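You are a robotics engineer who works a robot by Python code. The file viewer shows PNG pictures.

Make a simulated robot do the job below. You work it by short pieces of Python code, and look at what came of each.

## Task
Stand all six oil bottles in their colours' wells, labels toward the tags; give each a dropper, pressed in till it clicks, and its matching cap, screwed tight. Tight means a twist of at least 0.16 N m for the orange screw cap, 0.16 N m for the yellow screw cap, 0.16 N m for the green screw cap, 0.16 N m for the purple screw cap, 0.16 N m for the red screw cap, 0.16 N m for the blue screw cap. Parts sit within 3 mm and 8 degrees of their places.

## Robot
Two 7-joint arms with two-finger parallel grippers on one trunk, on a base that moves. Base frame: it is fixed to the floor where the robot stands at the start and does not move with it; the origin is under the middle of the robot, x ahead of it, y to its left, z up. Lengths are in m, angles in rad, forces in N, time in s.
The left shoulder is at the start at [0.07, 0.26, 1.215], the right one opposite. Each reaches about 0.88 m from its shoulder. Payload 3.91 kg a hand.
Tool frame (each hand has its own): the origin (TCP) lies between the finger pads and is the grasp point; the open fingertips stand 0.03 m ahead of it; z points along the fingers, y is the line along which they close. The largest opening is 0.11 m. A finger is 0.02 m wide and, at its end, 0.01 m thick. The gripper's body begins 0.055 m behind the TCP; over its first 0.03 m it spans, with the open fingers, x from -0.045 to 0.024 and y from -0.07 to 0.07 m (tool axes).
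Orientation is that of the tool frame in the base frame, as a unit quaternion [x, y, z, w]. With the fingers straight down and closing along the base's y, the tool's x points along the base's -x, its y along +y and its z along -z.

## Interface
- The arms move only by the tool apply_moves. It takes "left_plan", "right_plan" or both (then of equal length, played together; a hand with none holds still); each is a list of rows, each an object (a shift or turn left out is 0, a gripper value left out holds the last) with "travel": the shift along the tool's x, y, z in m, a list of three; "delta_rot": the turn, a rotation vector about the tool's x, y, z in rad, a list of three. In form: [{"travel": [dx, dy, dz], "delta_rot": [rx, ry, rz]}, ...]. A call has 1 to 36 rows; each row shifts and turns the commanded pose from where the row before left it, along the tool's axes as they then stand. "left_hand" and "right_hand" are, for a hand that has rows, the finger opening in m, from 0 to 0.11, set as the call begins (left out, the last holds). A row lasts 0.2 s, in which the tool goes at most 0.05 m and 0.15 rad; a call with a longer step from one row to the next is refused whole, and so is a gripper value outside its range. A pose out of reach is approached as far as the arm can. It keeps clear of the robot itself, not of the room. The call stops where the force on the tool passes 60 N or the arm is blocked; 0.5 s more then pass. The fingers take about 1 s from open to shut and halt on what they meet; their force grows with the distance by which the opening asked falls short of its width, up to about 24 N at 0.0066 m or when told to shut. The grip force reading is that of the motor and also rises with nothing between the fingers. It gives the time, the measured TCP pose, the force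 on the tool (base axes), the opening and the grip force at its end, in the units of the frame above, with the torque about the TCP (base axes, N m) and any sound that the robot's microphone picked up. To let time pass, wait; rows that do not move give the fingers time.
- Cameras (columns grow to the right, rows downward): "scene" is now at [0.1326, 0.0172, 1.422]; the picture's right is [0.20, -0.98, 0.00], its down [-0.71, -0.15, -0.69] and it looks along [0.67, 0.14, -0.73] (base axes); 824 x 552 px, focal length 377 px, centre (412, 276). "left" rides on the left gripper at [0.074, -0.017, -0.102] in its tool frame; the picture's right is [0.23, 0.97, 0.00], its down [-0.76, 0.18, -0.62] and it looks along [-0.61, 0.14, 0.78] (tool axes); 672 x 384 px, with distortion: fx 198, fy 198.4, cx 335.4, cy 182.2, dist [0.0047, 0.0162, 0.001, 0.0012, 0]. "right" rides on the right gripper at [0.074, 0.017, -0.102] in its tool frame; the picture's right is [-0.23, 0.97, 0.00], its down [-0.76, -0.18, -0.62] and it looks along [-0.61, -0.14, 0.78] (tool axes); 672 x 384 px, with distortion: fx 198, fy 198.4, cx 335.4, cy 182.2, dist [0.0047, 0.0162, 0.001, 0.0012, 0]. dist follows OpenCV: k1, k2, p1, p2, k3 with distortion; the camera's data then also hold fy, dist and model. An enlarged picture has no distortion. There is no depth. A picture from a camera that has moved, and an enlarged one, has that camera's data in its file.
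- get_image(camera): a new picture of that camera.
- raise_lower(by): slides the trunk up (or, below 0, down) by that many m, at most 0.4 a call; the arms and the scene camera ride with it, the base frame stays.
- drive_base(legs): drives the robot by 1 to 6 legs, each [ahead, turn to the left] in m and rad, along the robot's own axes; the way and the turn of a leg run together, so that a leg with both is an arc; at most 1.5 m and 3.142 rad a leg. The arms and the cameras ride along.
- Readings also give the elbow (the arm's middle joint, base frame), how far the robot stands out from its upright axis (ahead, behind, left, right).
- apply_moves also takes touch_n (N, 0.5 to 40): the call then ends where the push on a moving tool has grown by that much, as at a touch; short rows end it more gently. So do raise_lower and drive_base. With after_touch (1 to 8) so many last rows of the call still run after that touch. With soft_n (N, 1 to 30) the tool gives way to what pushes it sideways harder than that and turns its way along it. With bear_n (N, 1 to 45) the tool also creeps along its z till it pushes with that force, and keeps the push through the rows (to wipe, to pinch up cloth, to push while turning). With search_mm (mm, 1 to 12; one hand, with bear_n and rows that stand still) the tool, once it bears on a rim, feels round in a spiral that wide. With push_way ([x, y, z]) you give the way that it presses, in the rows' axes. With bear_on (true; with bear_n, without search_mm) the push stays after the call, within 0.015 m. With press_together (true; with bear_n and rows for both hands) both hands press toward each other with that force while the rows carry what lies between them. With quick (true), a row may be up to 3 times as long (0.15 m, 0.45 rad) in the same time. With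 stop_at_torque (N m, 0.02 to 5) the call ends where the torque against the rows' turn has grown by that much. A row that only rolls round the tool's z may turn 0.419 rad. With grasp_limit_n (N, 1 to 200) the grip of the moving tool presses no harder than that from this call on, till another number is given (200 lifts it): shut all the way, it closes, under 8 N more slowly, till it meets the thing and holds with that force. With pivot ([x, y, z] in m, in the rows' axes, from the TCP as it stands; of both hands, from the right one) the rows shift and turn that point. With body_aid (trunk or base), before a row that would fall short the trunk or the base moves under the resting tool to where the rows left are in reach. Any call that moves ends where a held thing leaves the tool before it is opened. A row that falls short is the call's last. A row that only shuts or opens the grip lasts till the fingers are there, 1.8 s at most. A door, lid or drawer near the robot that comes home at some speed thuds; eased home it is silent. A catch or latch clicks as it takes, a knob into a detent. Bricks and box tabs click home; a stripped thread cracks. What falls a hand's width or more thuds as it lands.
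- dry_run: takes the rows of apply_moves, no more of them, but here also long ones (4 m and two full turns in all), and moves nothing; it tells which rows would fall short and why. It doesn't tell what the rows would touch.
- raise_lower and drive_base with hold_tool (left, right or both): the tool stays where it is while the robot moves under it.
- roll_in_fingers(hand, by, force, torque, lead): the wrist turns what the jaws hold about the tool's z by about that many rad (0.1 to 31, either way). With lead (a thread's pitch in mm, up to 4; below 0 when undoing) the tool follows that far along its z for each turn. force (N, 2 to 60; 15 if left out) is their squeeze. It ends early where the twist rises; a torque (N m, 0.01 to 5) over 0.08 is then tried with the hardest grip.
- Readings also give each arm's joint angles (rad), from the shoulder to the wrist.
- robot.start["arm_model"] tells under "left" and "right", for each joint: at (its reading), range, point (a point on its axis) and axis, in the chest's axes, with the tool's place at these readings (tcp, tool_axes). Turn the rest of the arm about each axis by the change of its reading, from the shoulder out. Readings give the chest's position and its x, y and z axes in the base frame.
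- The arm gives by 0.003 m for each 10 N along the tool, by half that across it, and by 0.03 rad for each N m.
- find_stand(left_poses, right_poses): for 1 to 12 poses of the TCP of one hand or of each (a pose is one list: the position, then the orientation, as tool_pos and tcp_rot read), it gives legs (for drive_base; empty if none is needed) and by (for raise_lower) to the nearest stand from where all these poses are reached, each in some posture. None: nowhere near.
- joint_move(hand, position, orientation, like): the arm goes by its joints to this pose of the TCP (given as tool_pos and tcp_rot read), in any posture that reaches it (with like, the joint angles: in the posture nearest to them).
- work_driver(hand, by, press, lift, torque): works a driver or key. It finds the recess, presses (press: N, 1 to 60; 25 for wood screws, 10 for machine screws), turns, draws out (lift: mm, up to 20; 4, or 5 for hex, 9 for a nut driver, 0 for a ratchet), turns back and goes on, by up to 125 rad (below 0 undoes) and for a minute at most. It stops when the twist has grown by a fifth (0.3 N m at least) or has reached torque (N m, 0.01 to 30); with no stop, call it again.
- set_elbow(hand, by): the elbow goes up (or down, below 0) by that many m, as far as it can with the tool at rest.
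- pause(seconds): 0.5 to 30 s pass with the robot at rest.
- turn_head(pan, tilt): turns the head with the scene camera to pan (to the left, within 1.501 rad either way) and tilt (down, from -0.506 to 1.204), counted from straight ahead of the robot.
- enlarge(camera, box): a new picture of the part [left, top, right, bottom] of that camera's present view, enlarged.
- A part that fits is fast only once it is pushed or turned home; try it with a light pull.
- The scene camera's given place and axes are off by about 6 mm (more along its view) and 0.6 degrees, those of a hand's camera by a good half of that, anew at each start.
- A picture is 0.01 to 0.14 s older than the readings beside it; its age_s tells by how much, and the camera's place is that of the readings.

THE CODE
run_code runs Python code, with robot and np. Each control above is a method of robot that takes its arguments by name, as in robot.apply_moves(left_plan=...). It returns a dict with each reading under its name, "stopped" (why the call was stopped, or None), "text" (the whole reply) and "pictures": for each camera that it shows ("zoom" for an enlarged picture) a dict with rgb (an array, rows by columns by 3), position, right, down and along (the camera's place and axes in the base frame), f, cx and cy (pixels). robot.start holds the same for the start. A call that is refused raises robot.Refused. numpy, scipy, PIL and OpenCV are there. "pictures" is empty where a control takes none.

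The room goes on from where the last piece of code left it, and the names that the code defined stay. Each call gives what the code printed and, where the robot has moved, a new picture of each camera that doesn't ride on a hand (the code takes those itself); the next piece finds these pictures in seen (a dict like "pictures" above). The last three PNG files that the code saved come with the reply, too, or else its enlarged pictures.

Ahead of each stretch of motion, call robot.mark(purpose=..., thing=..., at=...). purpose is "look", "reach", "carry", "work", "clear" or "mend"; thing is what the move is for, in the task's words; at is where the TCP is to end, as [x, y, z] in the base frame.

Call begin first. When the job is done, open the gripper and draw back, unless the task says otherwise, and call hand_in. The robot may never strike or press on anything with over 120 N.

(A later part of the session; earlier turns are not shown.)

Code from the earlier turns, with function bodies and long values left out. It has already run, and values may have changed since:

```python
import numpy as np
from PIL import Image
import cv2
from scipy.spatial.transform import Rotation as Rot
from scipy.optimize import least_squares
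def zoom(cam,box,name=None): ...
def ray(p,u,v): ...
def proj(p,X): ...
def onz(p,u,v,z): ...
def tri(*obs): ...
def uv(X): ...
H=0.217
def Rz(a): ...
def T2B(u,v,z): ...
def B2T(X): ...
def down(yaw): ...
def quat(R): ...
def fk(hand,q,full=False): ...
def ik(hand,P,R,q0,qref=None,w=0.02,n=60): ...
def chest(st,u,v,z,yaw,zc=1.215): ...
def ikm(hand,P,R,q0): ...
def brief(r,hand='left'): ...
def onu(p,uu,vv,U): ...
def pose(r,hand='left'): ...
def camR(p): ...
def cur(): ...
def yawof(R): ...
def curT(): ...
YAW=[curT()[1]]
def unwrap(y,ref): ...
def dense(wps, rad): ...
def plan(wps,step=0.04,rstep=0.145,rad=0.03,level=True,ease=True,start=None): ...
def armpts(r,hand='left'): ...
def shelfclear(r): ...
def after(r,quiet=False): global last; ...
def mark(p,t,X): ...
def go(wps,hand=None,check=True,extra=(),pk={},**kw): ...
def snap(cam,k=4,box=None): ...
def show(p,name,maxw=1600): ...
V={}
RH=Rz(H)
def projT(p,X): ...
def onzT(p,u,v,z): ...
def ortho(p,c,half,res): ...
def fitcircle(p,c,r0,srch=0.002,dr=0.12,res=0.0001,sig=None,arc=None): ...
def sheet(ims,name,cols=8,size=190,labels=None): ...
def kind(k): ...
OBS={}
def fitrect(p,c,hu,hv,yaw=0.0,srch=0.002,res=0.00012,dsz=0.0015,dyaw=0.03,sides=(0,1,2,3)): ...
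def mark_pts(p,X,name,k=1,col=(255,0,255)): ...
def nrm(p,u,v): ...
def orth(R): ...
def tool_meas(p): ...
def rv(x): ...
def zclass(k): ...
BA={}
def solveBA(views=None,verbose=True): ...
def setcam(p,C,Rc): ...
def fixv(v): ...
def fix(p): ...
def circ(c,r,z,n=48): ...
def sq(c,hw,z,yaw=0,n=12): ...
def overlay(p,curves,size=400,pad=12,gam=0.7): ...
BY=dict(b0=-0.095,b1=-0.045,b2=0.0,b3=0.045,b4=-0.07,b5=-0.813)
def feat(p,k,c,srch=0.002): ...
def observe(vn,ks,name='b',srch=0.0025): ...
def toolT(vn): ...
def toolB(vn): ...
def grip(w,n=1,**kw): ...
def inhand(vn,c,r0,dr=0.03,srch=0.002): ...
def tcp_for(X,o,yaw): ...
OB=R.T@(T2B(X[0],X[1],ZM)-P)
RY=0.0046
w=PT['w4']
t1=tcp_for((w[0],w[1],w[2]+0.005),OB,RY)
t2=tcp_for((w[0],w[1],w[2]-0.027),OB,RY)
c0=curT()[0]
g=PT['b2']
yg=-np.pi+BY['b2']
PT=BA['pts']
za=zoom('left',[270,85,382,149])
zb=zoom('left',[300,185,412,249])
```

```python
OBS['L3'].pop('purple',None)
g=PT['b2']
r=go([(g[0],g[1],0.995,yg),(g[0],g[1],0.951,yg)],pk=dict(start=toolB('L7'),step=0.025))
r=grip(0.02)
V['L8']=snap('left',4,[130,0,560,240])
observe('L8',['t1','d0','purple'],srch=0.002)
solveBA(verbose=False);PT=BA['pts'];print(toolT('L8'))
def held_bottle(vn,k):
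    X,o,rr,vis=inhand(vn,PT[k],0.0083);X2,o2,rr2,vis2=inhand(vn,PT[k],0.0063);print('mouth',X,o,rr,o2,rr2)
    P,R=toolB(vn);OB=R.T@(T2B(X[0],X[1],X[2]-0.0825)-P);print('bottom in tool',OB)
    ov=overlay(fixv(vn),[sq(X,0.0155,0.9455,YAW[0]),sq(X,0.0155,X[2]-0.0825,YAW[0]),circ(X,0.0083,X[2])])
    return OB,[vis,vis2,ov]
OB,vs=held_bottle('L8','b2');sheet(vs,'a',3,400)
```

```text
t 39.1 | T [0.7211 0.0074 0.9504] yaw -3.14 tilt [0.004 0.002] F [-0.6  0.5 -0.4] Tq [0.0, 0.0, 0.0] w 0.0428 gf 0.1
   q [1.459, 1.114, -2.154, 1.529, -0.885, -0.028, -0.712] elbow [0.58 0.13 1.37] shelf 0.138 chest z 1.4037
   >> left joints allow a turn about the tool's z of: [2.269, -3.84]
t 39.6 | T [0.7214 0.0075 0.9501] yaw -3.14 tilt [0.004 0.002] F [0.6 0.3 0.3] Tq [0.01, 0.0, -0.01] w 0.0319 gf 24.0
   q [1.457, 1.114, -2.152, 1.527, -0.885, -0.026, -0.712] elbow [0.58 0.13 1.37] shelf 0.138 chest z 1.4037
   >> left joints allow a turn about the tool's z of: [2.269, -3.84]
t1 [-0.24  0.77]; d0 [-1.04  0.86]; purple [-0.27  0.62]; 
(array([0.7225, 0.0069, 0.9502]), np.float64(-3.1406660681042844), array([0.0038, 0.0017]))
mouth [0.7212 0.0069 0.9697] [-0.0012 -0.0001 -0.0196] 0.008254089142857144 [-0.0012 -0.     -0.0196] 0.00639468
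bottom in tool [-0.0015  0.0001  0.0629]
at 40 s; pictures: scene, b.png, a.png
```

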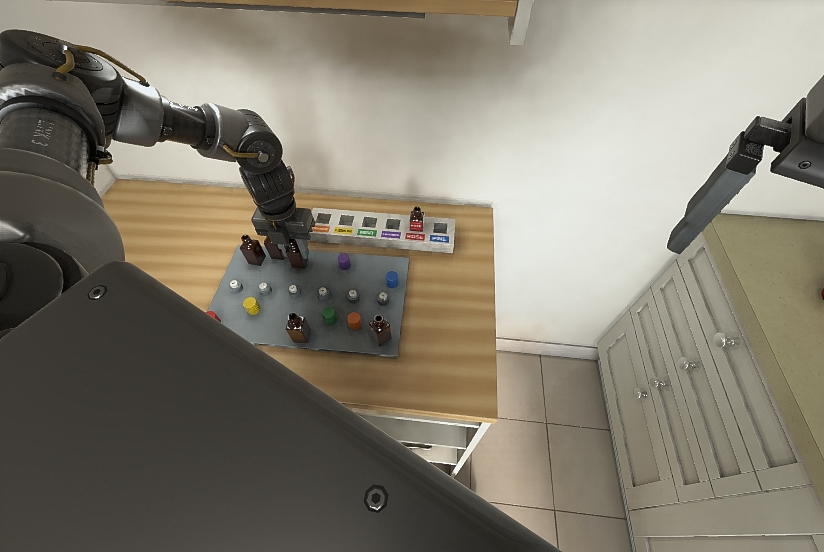

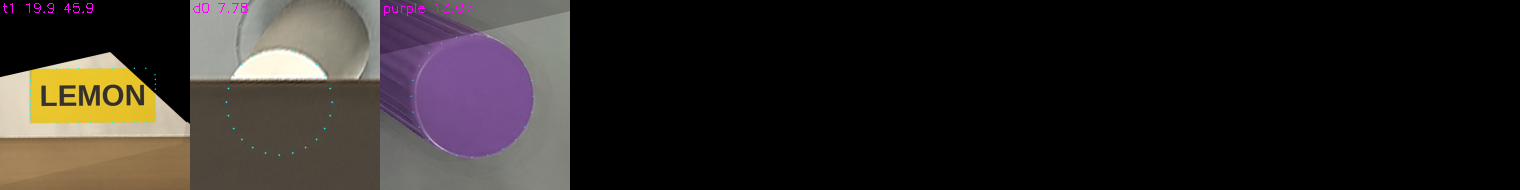

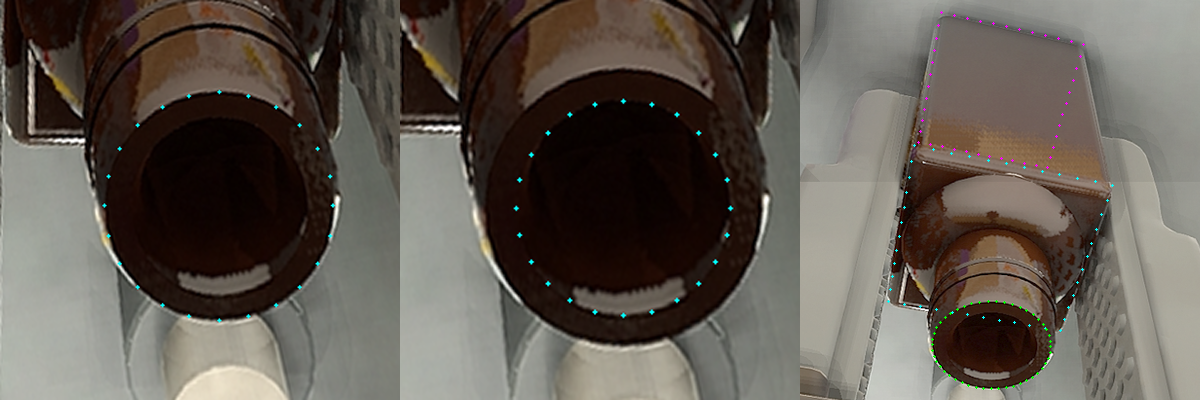

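```python
st=toolB('L8');OBS.pop('L8');solveBA(verbose=False);PT=BA['pts']
def locate(p,ks,srch=0.0025,pts=None,verbose=True):
    """camera pose from known map points, with the readings as a prior"""
    pts=pts or PT;q=fix(p);P0,R0_=tool_meas(p);ims=[];lb=[];O=[];X=[]
    for k in ks:
        x,vis,l=feat(q,k,pts[k],srch);O.append(nrm(q,*projT(q,x)[0]));X.append(T2B(*pts[k]));ims.append(vis);lb.append(l)
    O=np.array(O).reshape(-1,2);X=np.array(X).reshape(-1,3)
    def cp(x):
        P=P0+x[:3];R=rv(x[3:])@R0_;return P,R,P+R@BA['Mp'],R@BA['MR']
    def e(x):
        _,_,C,Rc=cp(x);Y=(X-C)@Rc;return (Y[:,:2]/Y[:,2:]-O)*Y[:,2:]
    s=least_squares(lambda x:np.r_[e(x).ravel()/0.0001,x[:3]/0.0006,x[3:]/0.0015],np.zeros(6),loss='cauchy',f_scale=2,x_scale=1e-3)
    P,R,C,Rc=cp(s.x)
    if verbose: print('locate: shift',(B2T(s.x[:3])*1000).round(1),'res',dict(zip(ks,(np.linalg.norm(e(s.x),axis=1)*1000).round(2).tolist())),'TCP',B2T(P),'yaw',round(unwrap(yawof(R)-H,YAW[0]),4),'tilt',B2T(R[:,2])[:2].round(4))
    q=setcam(p,C,Rc);q['tool']=(P,R);q['vis']=(ims,lb);return q
yp=RY-np.pi/2;c0=curT()[0]
mark('carry','oil bottle',(0.785,-0.075,1.005))
r=go([(c0[0]+0.002,c0[1]-0.004,0.995,yg+0.02),(0.785,-0.075,1.005,yp)],pk=dict(start=st,rad=0.02))
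Sx=fix(dict(robot.get_image(camera='scene')['pictures']['scene'],cam='scene'));u_,v_=projT(Sx,[0.785,-0.075,0.98])[0]
za=zoom('scene',[u_-68,v_-46,u_+69,v_+46],'a')
```

```text
t 42.7 | T [ 0.784  -0.0736  1.0041] yaw -1.57 tilt [-0.003  0.   ] F [-0.8  0.7 -1. ] Tq [-0.03, -0.01, 0.0] w 0.0319 gf 24.3
   q [1.445, 0.935, -1.88, 1.342, -1.155, 0.019, 0.86] elbow [0.62 0.07 1.37] shelf 0.086 chest z 1.4068
   >> left joints allow a turn about the tool's z of: [4.014, -2.269]
at 43 s; pictures: scene, a.png
```

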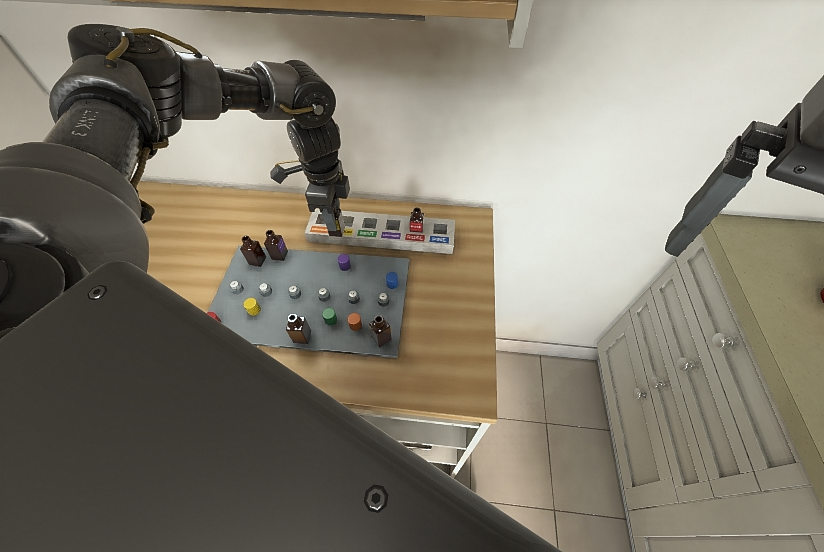

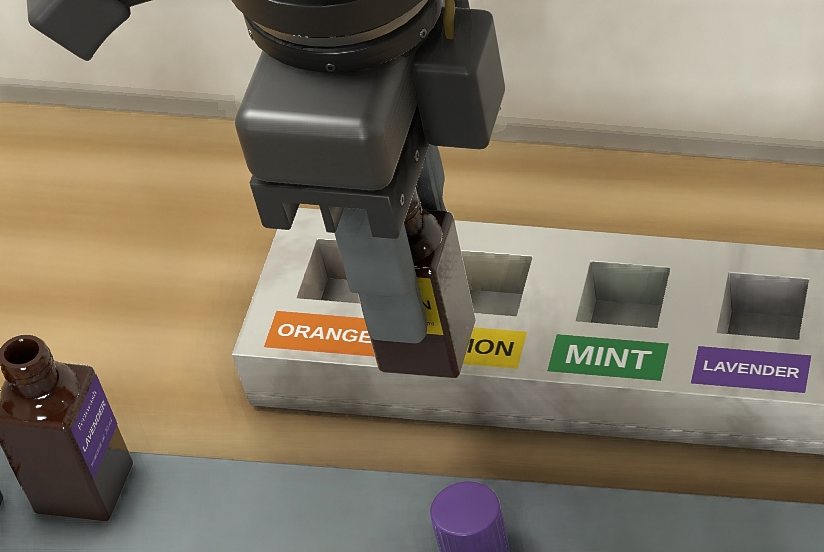

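```python
def hsnap(box=[130,0,560,240]): return snap('left',4,box)
def hover_check(q,wk,OB,yp):
    P,R=q['tool'];b=B2T(P+R@OB);print('bottom',b,'well',PT[wk],'off mm',((b-PT[wk])*1000).round(1))
    return overlay(q,[sq(PT[wk],0.01675,PT[wk][2],RY),sq(b,0.0155,b[2],YAW[0]),sq(b,0.0155,b[2]+0.058,YAW[0])],size=760)
def insert(q,wk,OB,yp):
    w=PT[wk];t1=tcp_for((w[0],w[1],w[2]+0.004),OB,yp);t2=tcp_for((w[0],w[1],w[2]-0.027),OB,yp)
    r=go([(*t1,yp),(*t2,yp)],pk=dict(start=q['tool'],step=0.0045,rad=0.001,ease=False),touch_n=4)
    zb=curT()[0][2]-OB[2];print('bottom z',zb);return zb<0.8905
w=PT['w1'];tp=tcp_for((w[0],w[1],w[2]+0.007),OB,yp)
mark('carry','lemon oil bottle',tcp_for((w[0],w[1],w[2]-0.024),OB,yp))
r=go([(tp[0],tp[1],1.0,yp),(*tp,yp)],pk=dict(rad=0.02,step=0.03))
p=hsnap();q=locate(p,['t0','w0','t2','t3']);show(hover_check(q,'w1',OB,yp),'b');show(p,'a',1200);sheet(q['vis'][0],'c',8,150,q['vis'][1])
```

```text
t 43.9 | T [ 0.8466 -0.078   0.9828] yaw -1.562 tilt [ 0.004 -0.002] F [-0.5 -0.7 -1.1] Tq [0.02, 0.03, -0.02] w 0.0319 gf 24.0
   q [1.393, 0.737, -1.923, 0.874, -1.114, 0.19, 0.654] elbow [ 0.64 -0.01  1.34] shelf 0.09 chest z 1.4068
   >> left joints allow a turn about the tool's z of: [4.014, -2.618]
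locate: shift [ 0.3 -0.2 -1.7] res {'t0': 0.13, 'w0': 0.53, 't2': 3.86, 't3': 0.13} TCP [ 0.8457 -0.0784  0.9806] yaw -1.559 tilt [0.0051 0.0006]
bottom [ 0.8462 -0.0799  0.9177] well [ 0.8463 -0.0798  0.9124] off mm [-0.1 -0.1  5.3]
at 44 s; pictures: scene, b.png, a.png, c.png
```

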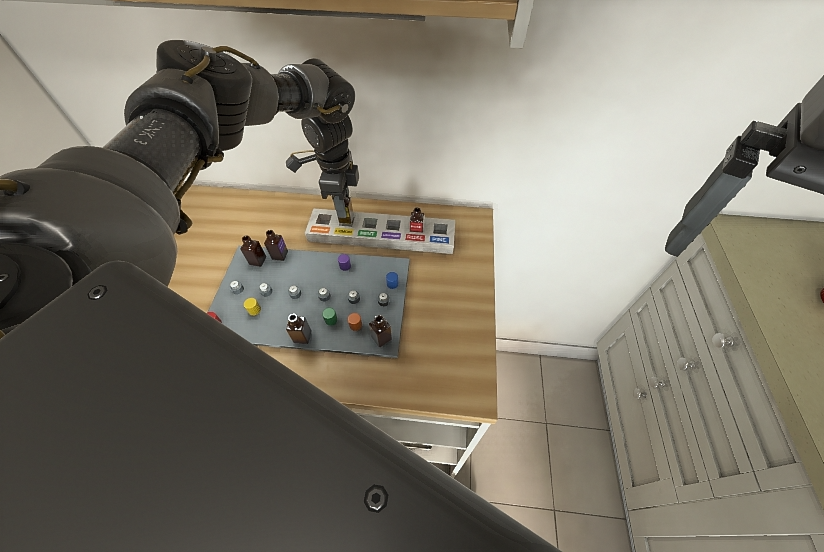

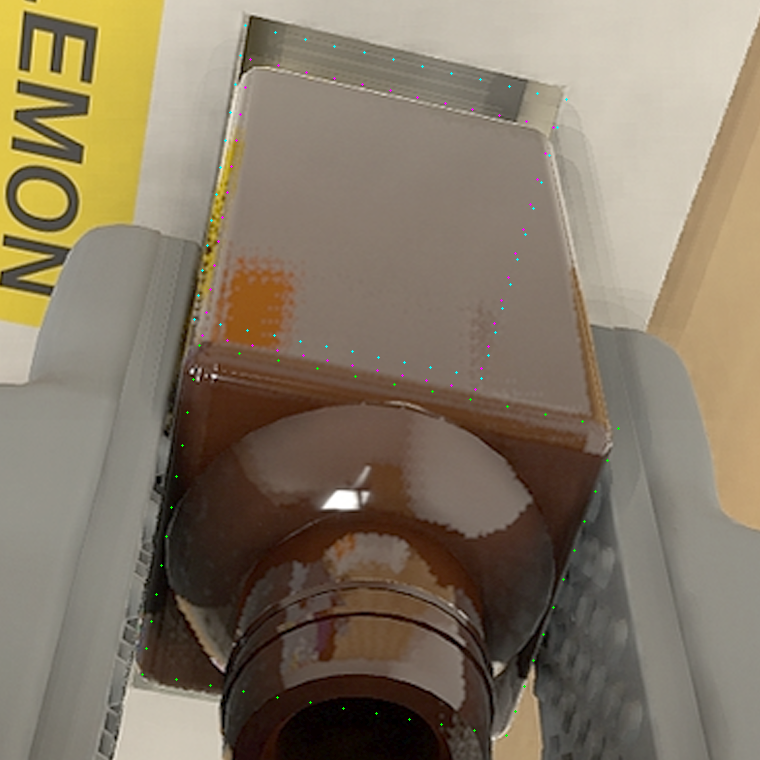

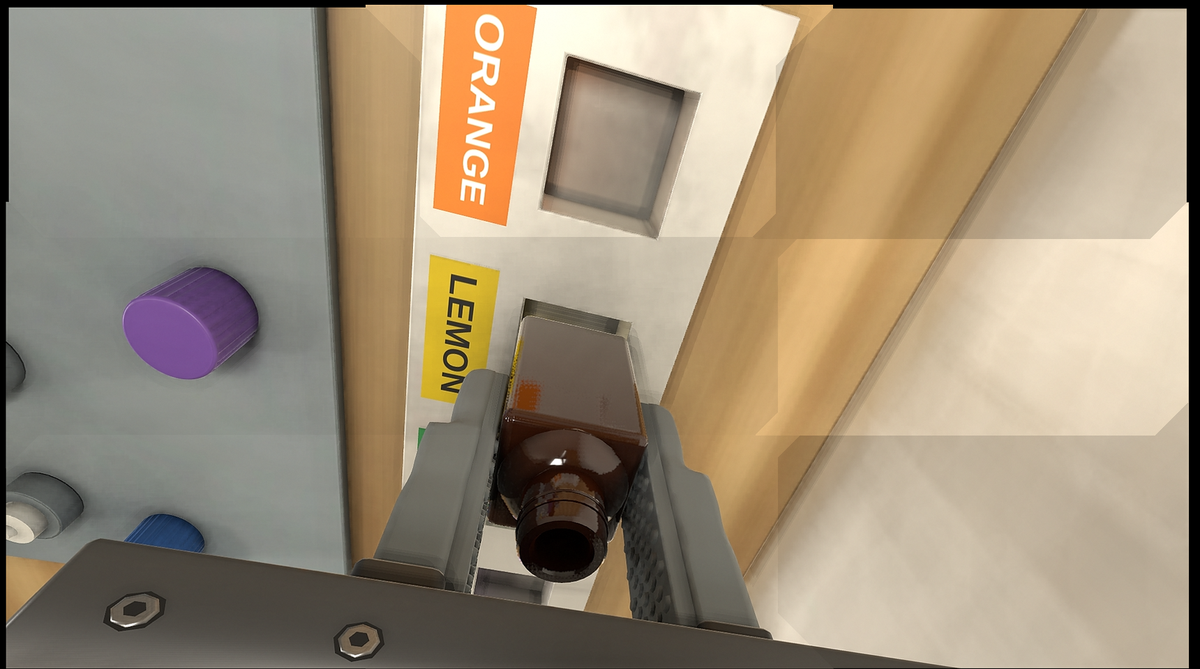

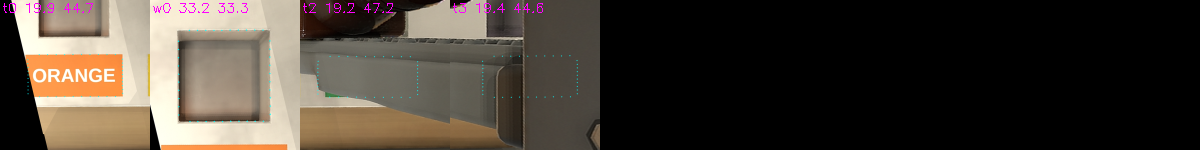

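```python
PT={k:v.copy() for k,v in BA['pts'].items()}
# regularise the rack
ii=np.arange(6);wt_=np.array([0.3,1,1,1,1,1])
for pre in 'wt':
    A=np.array([PT[pre+str(i)] for i in ii])
    for c in (0,1):
        co=np.polyfit(ii,A[:,c],1,w=wt_);print(pre,c,((A[:,c]-np.polyval(co,ii))*1000).round(2),co)
        for i in ii: PT[pre+str(i)][c]=np.polyval(co,i)
RY=float(np.arctan2(PT['w5'][0]-PT['w0'][0],PT['w0'][1]-PT['w5'][1]));print(RY)
ZMAT=PT['b0'][2]-0.0825;ZW=PT['w0'][2];ZN=ZW-0.024+0.0825
STATE=dict(bottles={k:(PT[k].copy(),BY[k]) for k in('b0','b1','b3','b5')},drop={f'd{i}':PT[f'd{i}'].copy() for i in range(6)},caps={k:PT[k].copy() for k in('red','yellow','green','orange','purple','blue')},held='bottle')
STATE['bottles']['n4']=(np.r_[PT['w4'][:2],ZN],RY)
def raybox(C,X,c,R,half):
    o=(C-c)@R;d=(X-C)@R
    with np.errstate(divide='ignore',invalid='ignore'):
        t1=(-half-o)/d;t2=(half-o)/d
    tn=np.minimum(t1,t2).max(1);tf=np.maximum(t1,t2).min(1);return (tn<tf)&(tn<0.985)&(tf>0)
def rect_edges(c,hu,hv,yaw,n=14):
    s=np.linspace(-0.85,0.85,n);o=np.ones(n);R=Rz(yaw)
    P=np.vstack([np.c_[o*hu,s*hv],np.c_[-o*hu,s*hv],np.c_[s*hu,o*hv],np.c_[s*hu,-o*hv]]);Tn=np.vstack([np.c_[0*o,o]]*2+[np.c_[o,0*o]]*2)
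    return np.c_[P,np.zeros(len(P))]@R.T+c,np.c_[Tn,np.zeros(len(P))]@R.T
def circ_edges(c,r,n=36):
    t=np.linspace(0,2*np.pi,n,endpoint=False);return np.c_[r*np.cos(t),r*np.sin(t),0*t]+c,np.c_[-np.sin(t),np.cos(t),0*t]
def visible(q,X,tool,w):
    C=B2T(q['position']);P,R=tool;P=B2T(P);R=RH.T@R;occ=np.zeros(len(X),bool)
    boxes=[((0,s*(w/2+0.008),-0.012),(0.012,0.010,0.045)) for s in(-1,1)]+[((-0.01,0,-0.11),(0.036,0.08,0.058))]+[((0,s*(w/2+0.008),-0.048),(0.016,0.014,0.009)) for s in(-1,1)]
    if STATE['held']=='bottle': boxes.append(((-0.001,0,0.022),(0.018,0.018,0.044)))
    if STATE['held']=='cap': boxes.append(((0,0,0.025),(0.015,0.015,0.02)))
    if STATE['held']=='drop': boxes.append(((0,0,0.033),(0.01,0.01,0.016)))
    for c,hf in boxes: occ|=raybox(C,X,P+R@np.array(c),R,np.array(hf))
    for k,(m,y) in STATE['bottles'].items():
        occ|=raybox(C,X,m-[0,0,0.053],Rz(y),np.array([0.0185,0.0185,0.031]));occ|=raybox(C,X,m-[0,0,0.006],Rz(y),np.array([0.014,0.014,0.024]))
    for k,m in STATE['caps'].items(): occ|=raybox(C,X,m-[0,0,0.0165],np.eye(3),np.array([0.0135,0.0135,0.014]))&(np.linalg.norm(X[:,:2]-m[:2],axis=1)>0.016)
    px=projT(q,X);hh,ww=q['rgb'].shape[:2];ok=(px[:,0]>30)&(px[:,0]<ww-30)&(px[:,1]>25)&(px[:,1]<hh-25)&((X@RH.T-q['position'])@q['along']>0.02)
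    return ok&~occ
def grads(p):
    if 'g' not in p:
        f=np.sqrt(p['rgb'].astype(np.float32)+8);f=cv2.GaussianBlur(f,(0,0),1.0)
        p['g']=(cv2.Sobel(f,cv2.CV_32F,1,0,ksize=3)/8,cv2.Sobel(f,cv2.CV_32F,0,1,ksize=3)/8)
    return p['g']
def edge_search(q,X,Tn,rng):
    gx,gy=grads(q);a=projT(q,X);t=projT(q,X+Tn*1e-4)-a;t/=np.linalg.norm(t,axis=1)[:,None];n=np.c_[-t[:,1],t[:,0]]
    dep=(X@RH.T-q['position'])@q['along'];rp=np.maximum(2.5,rng*q['f']/dep)
    s=np.linspace(-1,1,81)[None,:]*rp[:,None];xs=(a[:,0:1]+s*n[:,0:1]).astype(np.float32);ys=(a[:,1:2]+s*n[:,1:2]).astype(np.float32)
    g=np.linalg.norm(cv2.remap(gx,xs,ys,cv2.INTER_LINEAR)*n[:,0,None,None]+cv2.remap(gy,xs,ys,cv2.INTER_LINEAR)*n[:,1,None,None],axis=-1)
    gw=g*np.exp(-0.5*(np.linspace(-1,1,81)/0.9)**2);j=gw.argmax(1);i=np.arange(len(X))
    return a+n*s[i,j][:,None],n,(g[i,j]>0.18)&(j>1)&(j<79),dep
def model_edges():
    E=[rect_edges(PT[f't{i}'],0.00995,0.0229,RY) for i in range(6)]+[rect_edges(PT[f'w{i}'],0.01673,0.01673,RY) for i in range(6)]
    E+=[circ_edges(m,0.00797) for m in STATE['drop'].values()]+STATE.get('extra',[])
    return np.vstack([e[0] for e in E]),np.vstack([e[1] for e in E])
def locate(p,verbose=True,name=None):
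    grads(p);P0,R0_=tool_meas(p);w=p['read']['left_gripper_width']
    def cp(x):
        P=P0+x[:3];R=rv(x[3:])@R0_;q=setcam(p,P+R@BA['Mp'],R@BA['MR']);q['tool']=(P,R);return q
    x=np.zeros(6);X,Tn=model_edges();q=cp(x);m=visible(q,X,q['tool'],w);X,Tn=X[m],Tn[m]
    if len(X)<10: print('few edges');return q
    for rng,sg in((0.0022,0.0006),(0.0012,0.0003),(0.0006,0.00015),(0.0004,0.00015)):
        e,n,ok,dep=edge_search(cp(x),X,Tn,rng)
        f=lambda x:(((projT(cp(x),X)-e)*n).sum(1)*dep/p['f'])[ok]
        def rs(x):
            r_=f(x)/sg;return np.r_[np.sign(r_)*np.sqrt(np.log1p(r_**2))*0.6,x[:3]/0.0006,x[3:]/0.0015]
        x=least_squares(rs,x,x_scale=1e-3).x
    q=cp(x);P,R=q['tool'];r_=f(x)*1000
    if verbose: print('locate: n',len(X),int(ok.sum()),'med res',np.median(abs(r_)).round(3),'shift',(B2T(x[:3])*1000).round(1),(x[3:]*1000).round(1),'TCP',B2T(P),'yaw',round(unwrap(yawof(R)-H,YAW[0]),4),'tilt',B2T(R[:,2])[:2].round(4))
    if name:
        im=p['rgb'].copy()
        for a_ in projT(q,X): cv2.circle(im,(int(round(a_[0])),int(round(a_[1]))),2,(0,255,255),-1)
        show(im,name,1200)
    return q
q=locate(p,name='a');show(hover_check(q,'w1',OB,yp),'b')
```

```text
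w 0 [ 0.01 -0.01  0.    0.01 -0.01 -0.  ] [0.0003 0.846 ]
w 1 [-0.04 -0.01  0.    0.02  0.01 -0.02] [-0.058  -0.0219]
t 0 [-0.06 -0.01  0.01  0.02 -0.   -0.01] [0.0003 0.811 ]
t 1 [-0.03  0.01  0.01 -0.02 -0.01  0.02] [-0.058 -0.022]
0.0048872771413930845
locate: n 132 132 med res 0.056 shift [ 0.4 -0.2  0.4] [-0.2 -0.1  1.4] TCP [ 0.8459 -0.0785  0.9827] yaw -1.5586 tilt [ 0.0046 -0.0023]
bottom [ 0.8463 -0.0802  0.9198] well [ 0.8463 -0.0798  0.9124] off mm [-0.  -0.3  7.3]
at 44 s; pictures: a.png, b.png
```

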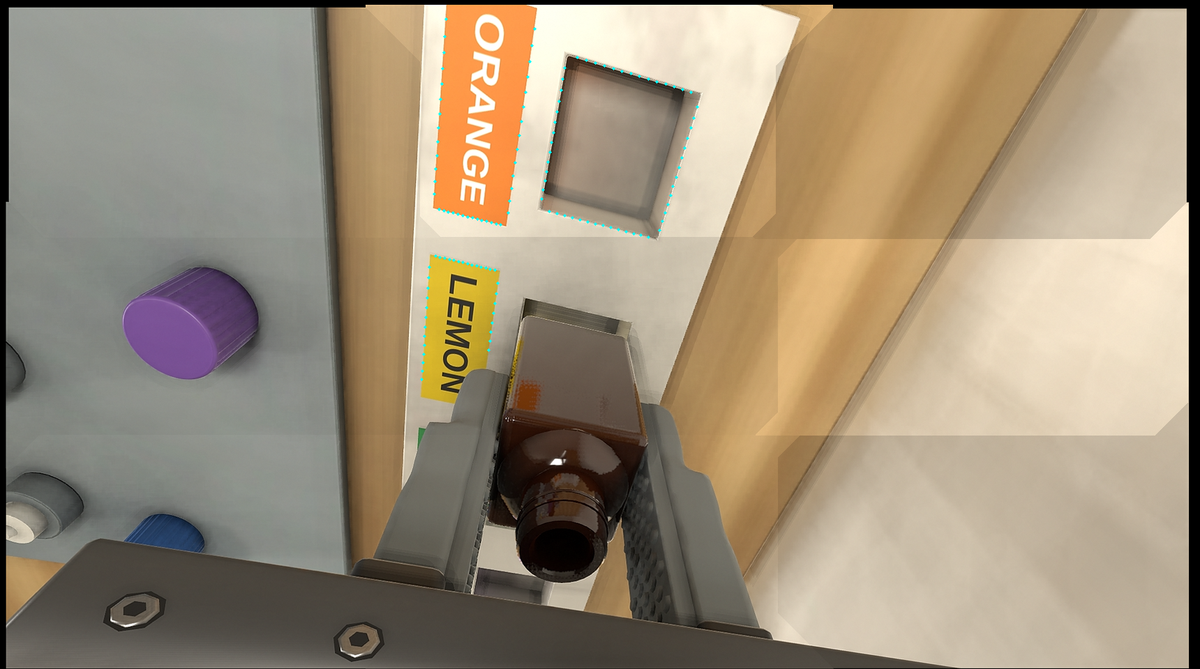

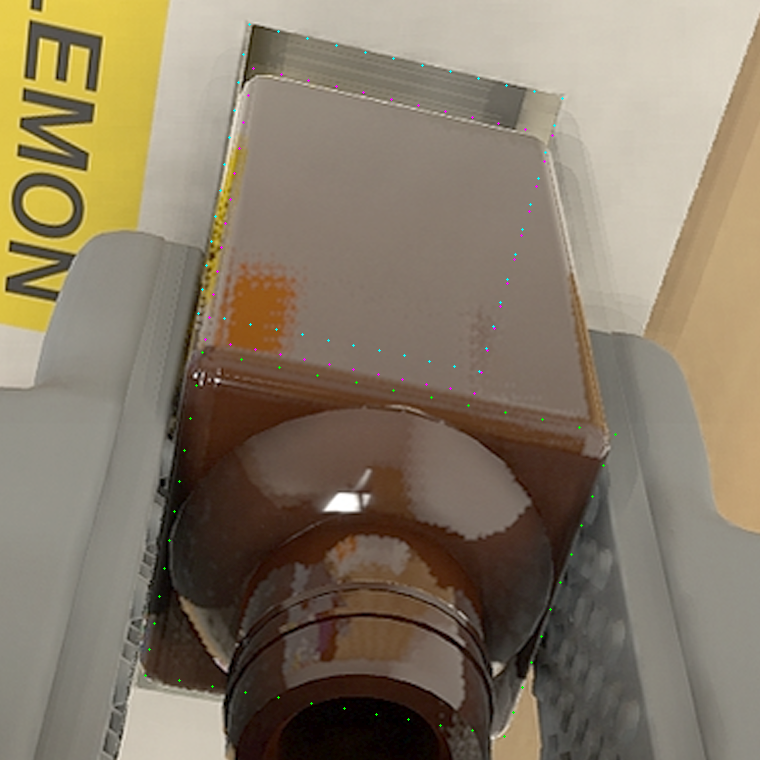

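```python
ok=insert(q,'w1',OB,yp)
if ok:
    c0=curT()[0];mark('clear','lemon oil bottle',(c0[0],c0[1],1.01));r=grip(0.043)
    STATE['bottles']['n1']=(np.r_[PT['w1'][:2],ZN],RY);STATE['held']=None
    g=PT['b0'];yg=-np.pi/2+BY['b0']
    mark('reach','orange oil bottle',(g[0],g[1],0.951))
    r=go([(c0[0],c0[1],1.022,yp),(g[0],g[1],1.025,yg),(g[0],g[1],1.005,yg)],hand=0.046,pk=dict(rad=0.016))
    p=hsnap();q=locate(p,name='a')
    X,rr,vis=fitcircle(q,g,0.0063,srch=0.002,dr=0.03);print(X,g,rr)
```

```text
t 46.3 | T [ 0.8469 -0.0788  0.9505] yaw -1.57 tilt [0.002 0.007] F [ 0.5 -0.6 -0.2] Tq [-0.02, -0.03, 0.02] w 0.0319 gf 24.3
   q [1.326, 0.686, -1.939, 0.768, -1.061, 0.22, 0.616] elbow [ 0.64 -0.02  1.32] shelf 0.114 chest z 1.4068
   >> left joints allow a turn about the tool's z of: [4.014, -2.793]
   >> stopped in row 8 (left hand): the force on the tool changed by as much as was asked; the commanded pose now lies on the row's line, as far along as the tool got
bottom z 0.8875767563611131
t 46.8 | T [ 0.847  -0.0789  0.9502] yaw -1.57 tilt [0.002 0.007] F [-1.  -0.8 -0.1] Tq [-0.03, 0.04, 0.04] w 0.0427 gf 0.1
   q [1.325, 0.684, -1.939, 0.766, -1.061, 0.22, 0.616] elbow [ 0.64 -0.02  1.32] shelf 0.114 chest z 1.4068
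   >> left joints allow a turn about the tool's z of: [4.014, -2.793]
t 49.4 | T [0.7177 0.1115 1.006 ] yaw -1.666 tilt [-0.004 -0.001] F [-0.7 -0.2  0.6] Tq [0.02, 0.0, 0.0] w 0.0459 gf 0.0
   q [1.424, 1.354, -1.911, 1.468, -1.091, 0.021, 0.464] elbow [0.53 0.19 1.38] shelf 0.118 chest z 1.4072
   >> left joints allow a turn about the tool's z of: [3.491, -2.443]
locate: n 62 62 med res 0.028 shift [ 0.3  0.8 -0.6] [ 0.6 -0.1 -0.9] TCP [0.7177 0.1119 1.0055] yaw -1.6659 tilt [-0.0054 -0.0008]
[0.7185 0.1096 0.9696] [0.7186 0.1095 0.9696] 0.006263640000000001
at 49 s; pictures: scene, a.png
```

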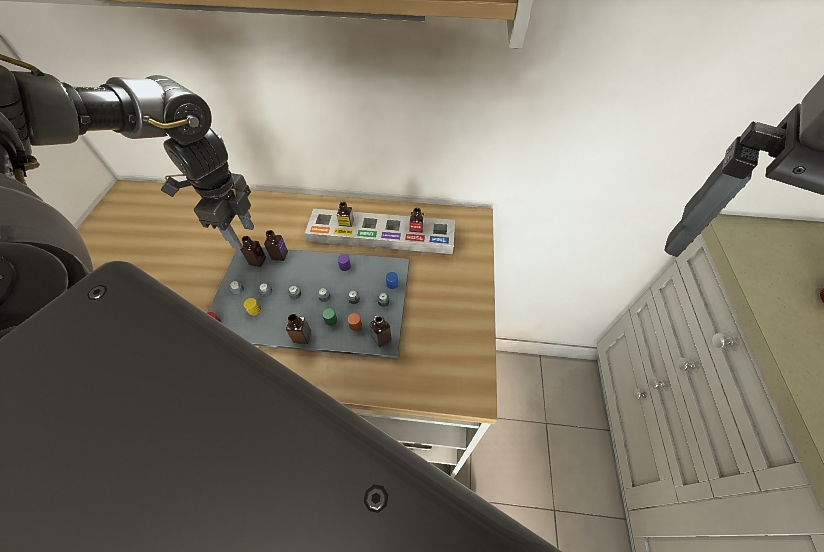

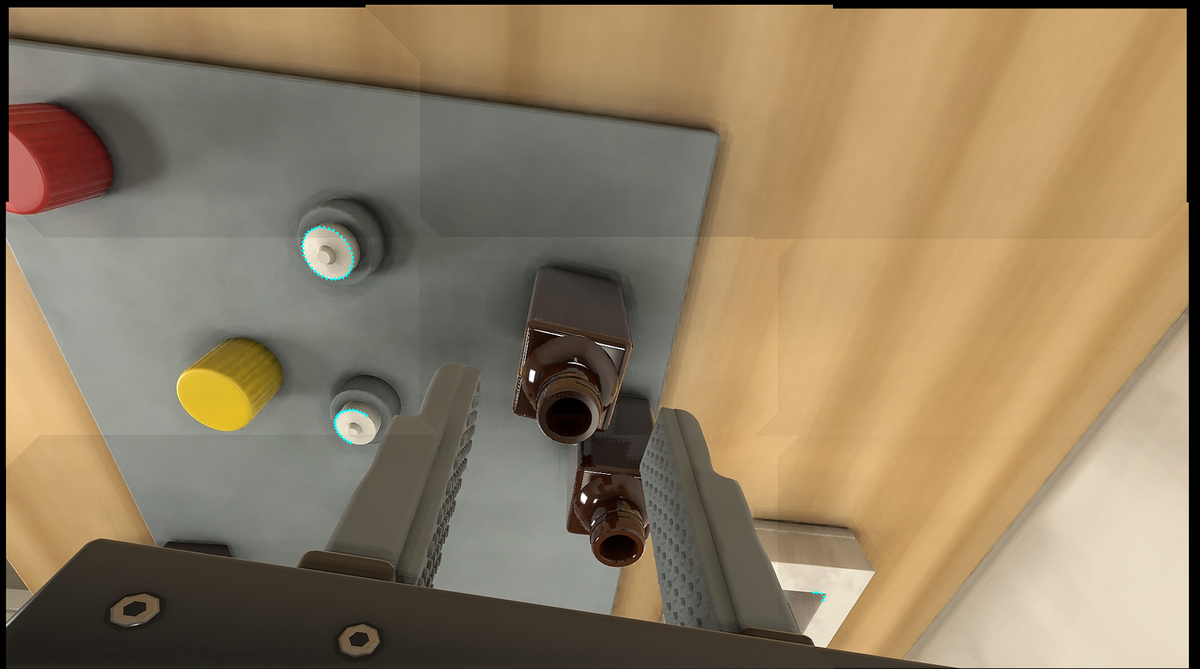

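```python
plan_old=plan
def plan(wps,start=None,gain=0.3,**kw):
    P0,R0_=cur() if start is None else start
    D=down(yawof(R0_));R1=rv(gain*Rot.from_matrix(R0_@D.T).as_rotvec())@D
    return plan_old(wps,start=(P0,R1),**kw)
def take_bottle(k,q,yg):
    g=PT[k]
    if q is not None: go([(g[0],g[1],0.99,yg),(g[0],g[1],0.951,yg)],pk=dict(start=q['tool'],step=0.025))
    grip(0.02)
    STATE['bottles'].pop(k);STATE['held']='bottle'
    q=locate(hsnap());P,R=q['tool']
    X,rr,vis=fitcircle(q,g,0.0083,srch=0.003,dr=0.03);OB=R.T@(T2B(X[0],X[1],X[2]-0.0825)-P);print('mouth',X,rr,'bottom in tool',OB)
    ov=overlay(q,[sq(X,0.0155,0.9455,YAW[0]),sq(X,0.0155,X[2]-0.0825,YAW[0]),circ(X,0.0083,X[2])])
    sheet([vis,ov],'c',2,400);return q,OB
q,OB=take_bottle('b0',q,yg)
yp=RY-1.5*np.pi;w=PT['w0'];tp=tcp_for((w[0],w[1],w[2]+0.007),OB,yp);c0=curT()[0]
wps=[(c0[0],c0[1]+0.002,0.995,yg),(0.79,0.115,1.0,yg-0.7),(0.835,0.03,1.0,yp+0.9),(tp[0],tp[1],1.0,yp+0.1),(*tp,yp)]
rows,Q=plan(wps,start=q['tool'],rad=0.02);print(len(rows));print(np.c_[Q,np.linalg.norm(Q[:,:2]-PT['b1'][:2],axis=1),np.linalg.norm(Q[:,:2]-PT['w1'][:2],axis=1)].round(3))
```

```text
t 50.6 | T [0.7166 0.1079 0.9504] yaw -1.667 tilt [-0.007 -0.   ] F [-0.2  0.   0.3] Tq [0.02, -0.03, 0.0] w 0.0459 gf 0.0
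   q [1.278, 1.276, -1.932, 1.374, -0.929, 0.038, 0.466] elbow [0.54 0.17 1.36] shelf 0.155 chest z 1.4073
   >> left joints allow a turn about the tool's z of: [3.491, -2.618]
t 51.1 | T [0.717  0.1081 0.9503] yaw -1.667 tilt [-0.007 -0.   ] F [-0.2  0.1  0.6] Tq [0.04, 0.04, 0.02] w 0.0318 gf 24.0
   q [1.278, 1.276, -1.932, 1.372, -0.929, 0.04, 0.466] elbow [0.54 0.17 1.36] shelf 0.155 chest z 1.4072
   >> left joints allow a turn about the tool's z of: [3.491, -2.618]
locate: n 69 69 med res 0.03 shift [ 0.8  0.1 -0.2] [ 0.1 -0.2  0.1] TCP [0.7182 0.1084 0.9502] yaw -1.6656 tilt [-0.0059 -0.0014]
mouth [0.7181 0.1096 0.9696] 0.008249346285714287 bottom in tool [0.0013 0.0001 0.0632]
24
[[ 0.718  0.109  0.969 -1.666  0.052  0.229]
 [ 0.727  0.111  0.994 -1.764  0.05   0.225]
 [ 0.742  0.112  0.997 -1.904  0.049  0.218]
 [ 0.756  0.113  0.998 -2.043  0.052  0.213]
 [ 0.771  0.114  0.999 -2.183  0.059  0.208]
 [ 0.783  0.112  0.999 -2.322  0.065  0.202]
 [ 0.791  0.108  1.    -2.462  0.067  0.195]
 [ 0.797  0.101  1.    -2.601  0.068  0.187]
 [ 0.802  0.093  1.    -2.741  0.068  0.178]
 [ 0.806  0.085  1.    -2.88   0.069  0.169]
 [ 0.81   0.076  1.    -3.02   0.071  0.16 ]
 [ 0.815  0.068  1.    -3.159  0.074  0.151]
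 [ 0.819  0.06   1.    -3.299  0.078  0.142]
 [ 0.823  0.052  1.    -3.438  0.083  0.134]
 [ 0.828  0.044  1.    -3.578  0.089  0.125]
 [ 0.832  0.035  1.    -3.717  0.095  0.116]
 [ 0.835  0.027  1.    -3.857  0.101  0.107]
 [ 0.837  0.018  1.    -3.996  0.107  0.098]
 [ 0.84   0.009  1.    -4.136  0.112  0.089]
 [ 0.842  0.     1.    -4.275  0.119  0.08 ]
 [ 0.843 -0.008  1.    -4.415  0.125  0.072]
 [ 0.845 -0.016  0.998 -4.554  0.131  0.064]
 [ 0.846 -0.021  0.992 -4.652  0.134  0.059]
 [ 0.846 -0.021  0.983 -4.708  0.134  0.059]]
at 51 s; pictures: scene, c.png
```

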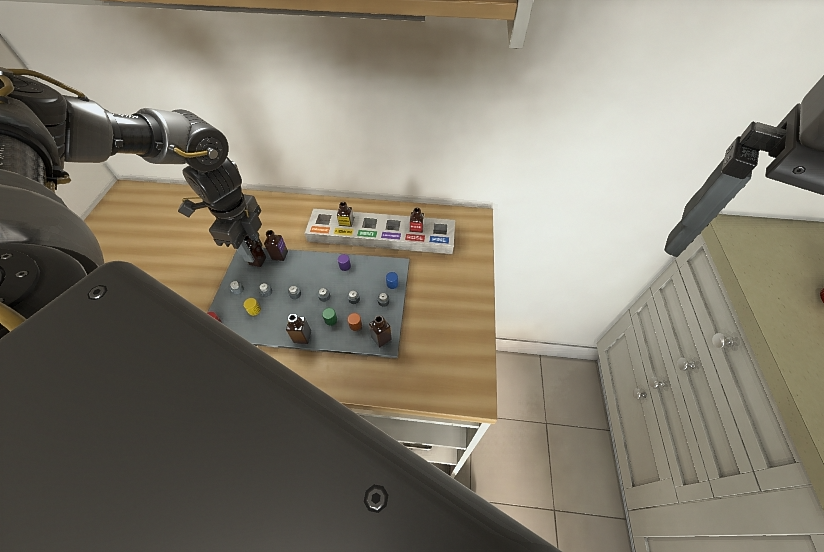

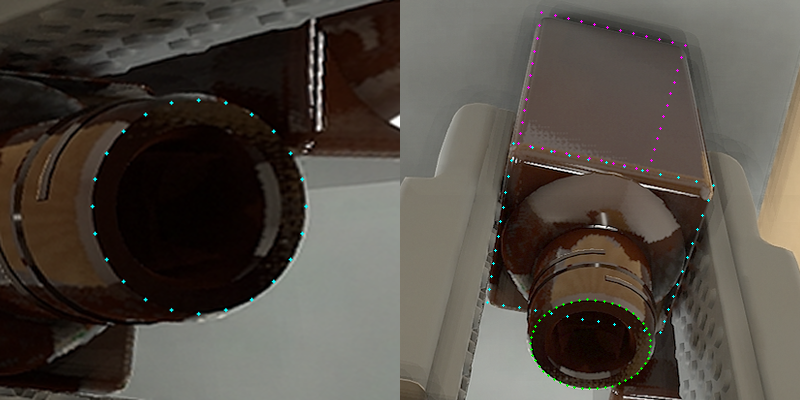

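```python
OB[1]=-0.0002;tp=tcp_for((w[0],w[1],w[2]+0.007),OB,yp)
wps=[(c0[0],c0[1]+0.006,1.005,yg),(0.785,0.12,1.01,yg-0.7),(0.83,0.03,1.0,yp+0.9),(tp[0],tp[1],1.0,yp+0.1),(*tp,yp)]
mark('carry','orange oil bottle',tcp_for((w[0],w[1],w[2]-0.024),OB,yp))
r=go(wps,pk=dict(start=q['tool'],rad=0.02))
p=hsnap();q=locate(p,name='a');show(hover_check(q,'w0',OB,yp),'b')
```

```text
t 56.8 | T [ 0.8448 -0.0203  0.9839] yaw -4.707 tilt [-0.005 -0.004] F [-0.6 -0.5 -0.7] Tq [0.0, 0.04, 0.04] w 0.0318 gf 24.1
   q [1.496, 0.803, -2.22, 0.927, -0.948, 0.358, -2.442] elbow [0.63 0.02 1.36] shelf 0.082 chest z 1.4028
   >> left joints allow a turn about the tool's z of: [0.698, -6.109]
locate: n 143 143 med res 0.036 shift [ 0.8 -0.9 -0.3] [-0.5 -1.4 -0.1] TCP [ 0.8456 -0.0216  0.9836] yaw -4.7058 tilt [-0.0042 -0.0023]
bottom [ 0.8455 -0.023   0.9205] well [ 0.846  -0.0219  0.9124] off mm [-0.5 -1.1  8. ]
at 57 s; pictures: scene, a.png, b.png
```

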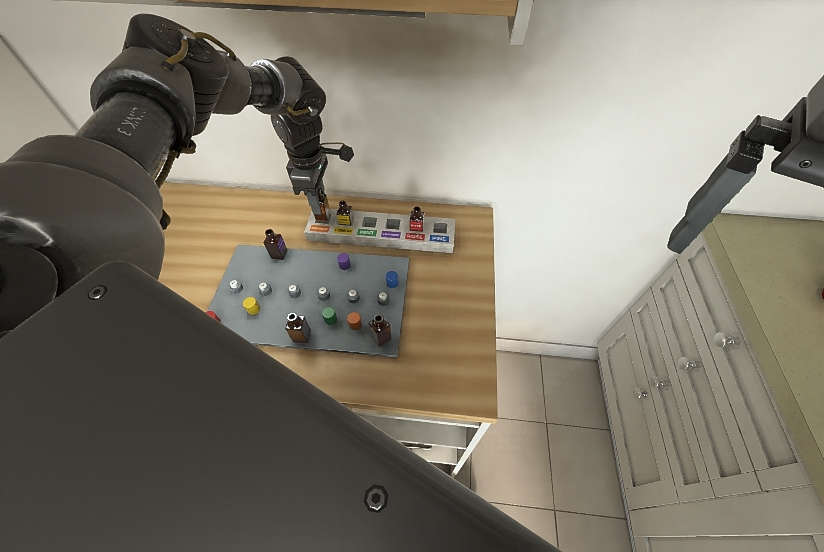

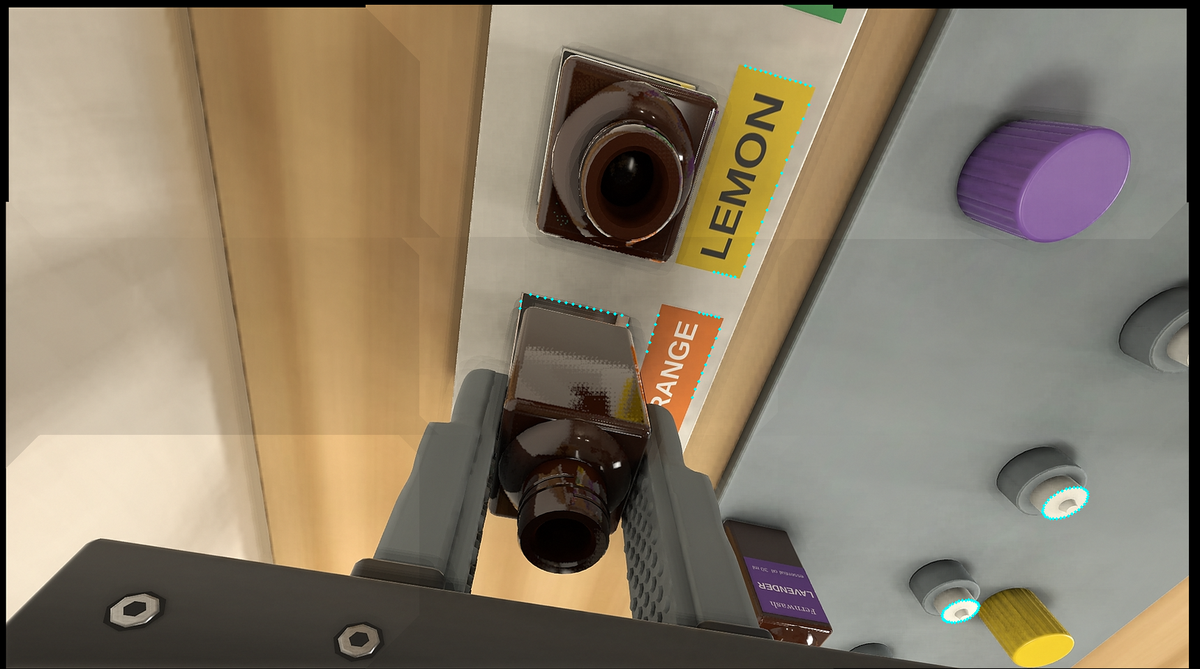

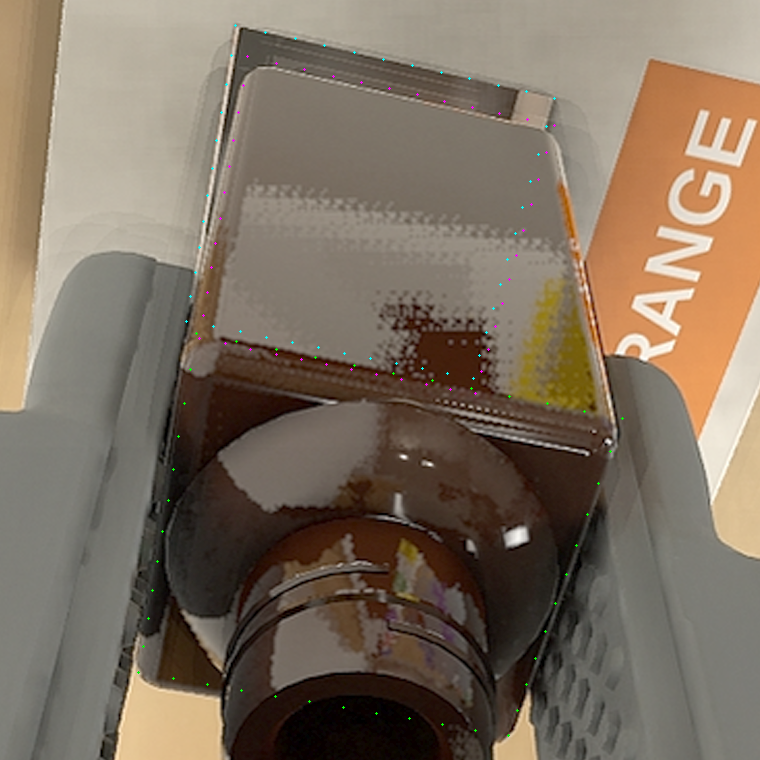

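```python
ok=insert(q,'w0',OB,yp)
if ok:
    c0=curT()[0];mark('clear','orange oil bottle',(c0[0],c0[1],1.01));r=grip(0.043)
    STATE['bottles']['n0']=(np.r_[PT['w0'][:2],ZN],RY);STATE['held']=None
    g=PT['b3'];yg=-np.pi+BY['b3']
    mark('reach','pine oil bottle',(g[0],g[1],0.951))
    r=go([(c0[0],c0[1],1.02,yp),(g[0],g[1],1.025,yg-0.03),(g[0],g[1],0.951,yg)],hand=0.05,pk=dict(rad=0.018))
    p=hsnap();q=locate(p,name='a')
    X,rr,vis=fitcircle(q,g,0.0083,srch=0.003,dr=0.03);print(X,g,rr)
```

```text
t 59.1 | T [ 0.846  -0.0191  0.9518] yaw -4.707 tilt [-0.005 -0.004] F [-0.5 -0.4  0.5] Tq [0.0, -0.01, 0.03] w 0.0318 gf 24.3
   q [1.408, 0.756, -2.225, 0.82, -0.887, 0.398, -2.45] elbow [0.64 0.01 1.34] shelf 0.107 chest z 1.4028
   >> left joints allow a turn about the tool's z of: [0.698, -6.283]
   >> stopped in row 8 (left hand): the force on the tool changed by as much as was asked; the commanded pose now lies on the row's line, as far along as the tool got
bottom z 0.8886397265522586
t 59.9 | T [ 0.8461 -0.0191  0.9515] yaw -4.706 tilt [-0.003 -0.003] F [ 0.6  0.4 -0.7] Tq [-0.01, 0.02, 0.03] w 0.0429 gf 0.2
   q [1.407, 0.756, -2.225, 0.822, -0.887, 0.396, -2.449] elbow [0.64 0.01 1.34] shelf 0.107 chest z 1.4028
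   >> left joints allow a turn about the tool's z of: [0.698, -6.283]
t 63.6 | T [ 0.5374 -0.0494  0.9521] yaw -3.104 tilt [0. 0.] F [-0.9  0.3  0.1] Tq [-0.02, -0.02, 0.01] w 0.0496 gf 0.1
   q [1.299, 1.19, -2.094, 2.185, -0.944, -0.506, -0.239] elbow [0.56 0.15 1.34] shelf 0.197 chest z 1.4035
   >> left joints allow a turn about the tool's z of: [2.793, -3.142]
locate: n 21 21 med res 0.022 shift [ 1.7  0.6 -0.2] [ 0.4 -0.2  1.3] TCP [ 0.5394 -0.0501  0.9516] yaw -3.1016 tilt [-0.0002  0.0005]
[ 0.5383 -0.0504  0.9696] [ 0.5388 -0.0503  0.9696] 0.008288996571428573
at 64 s; pictures: scene, a.png
```

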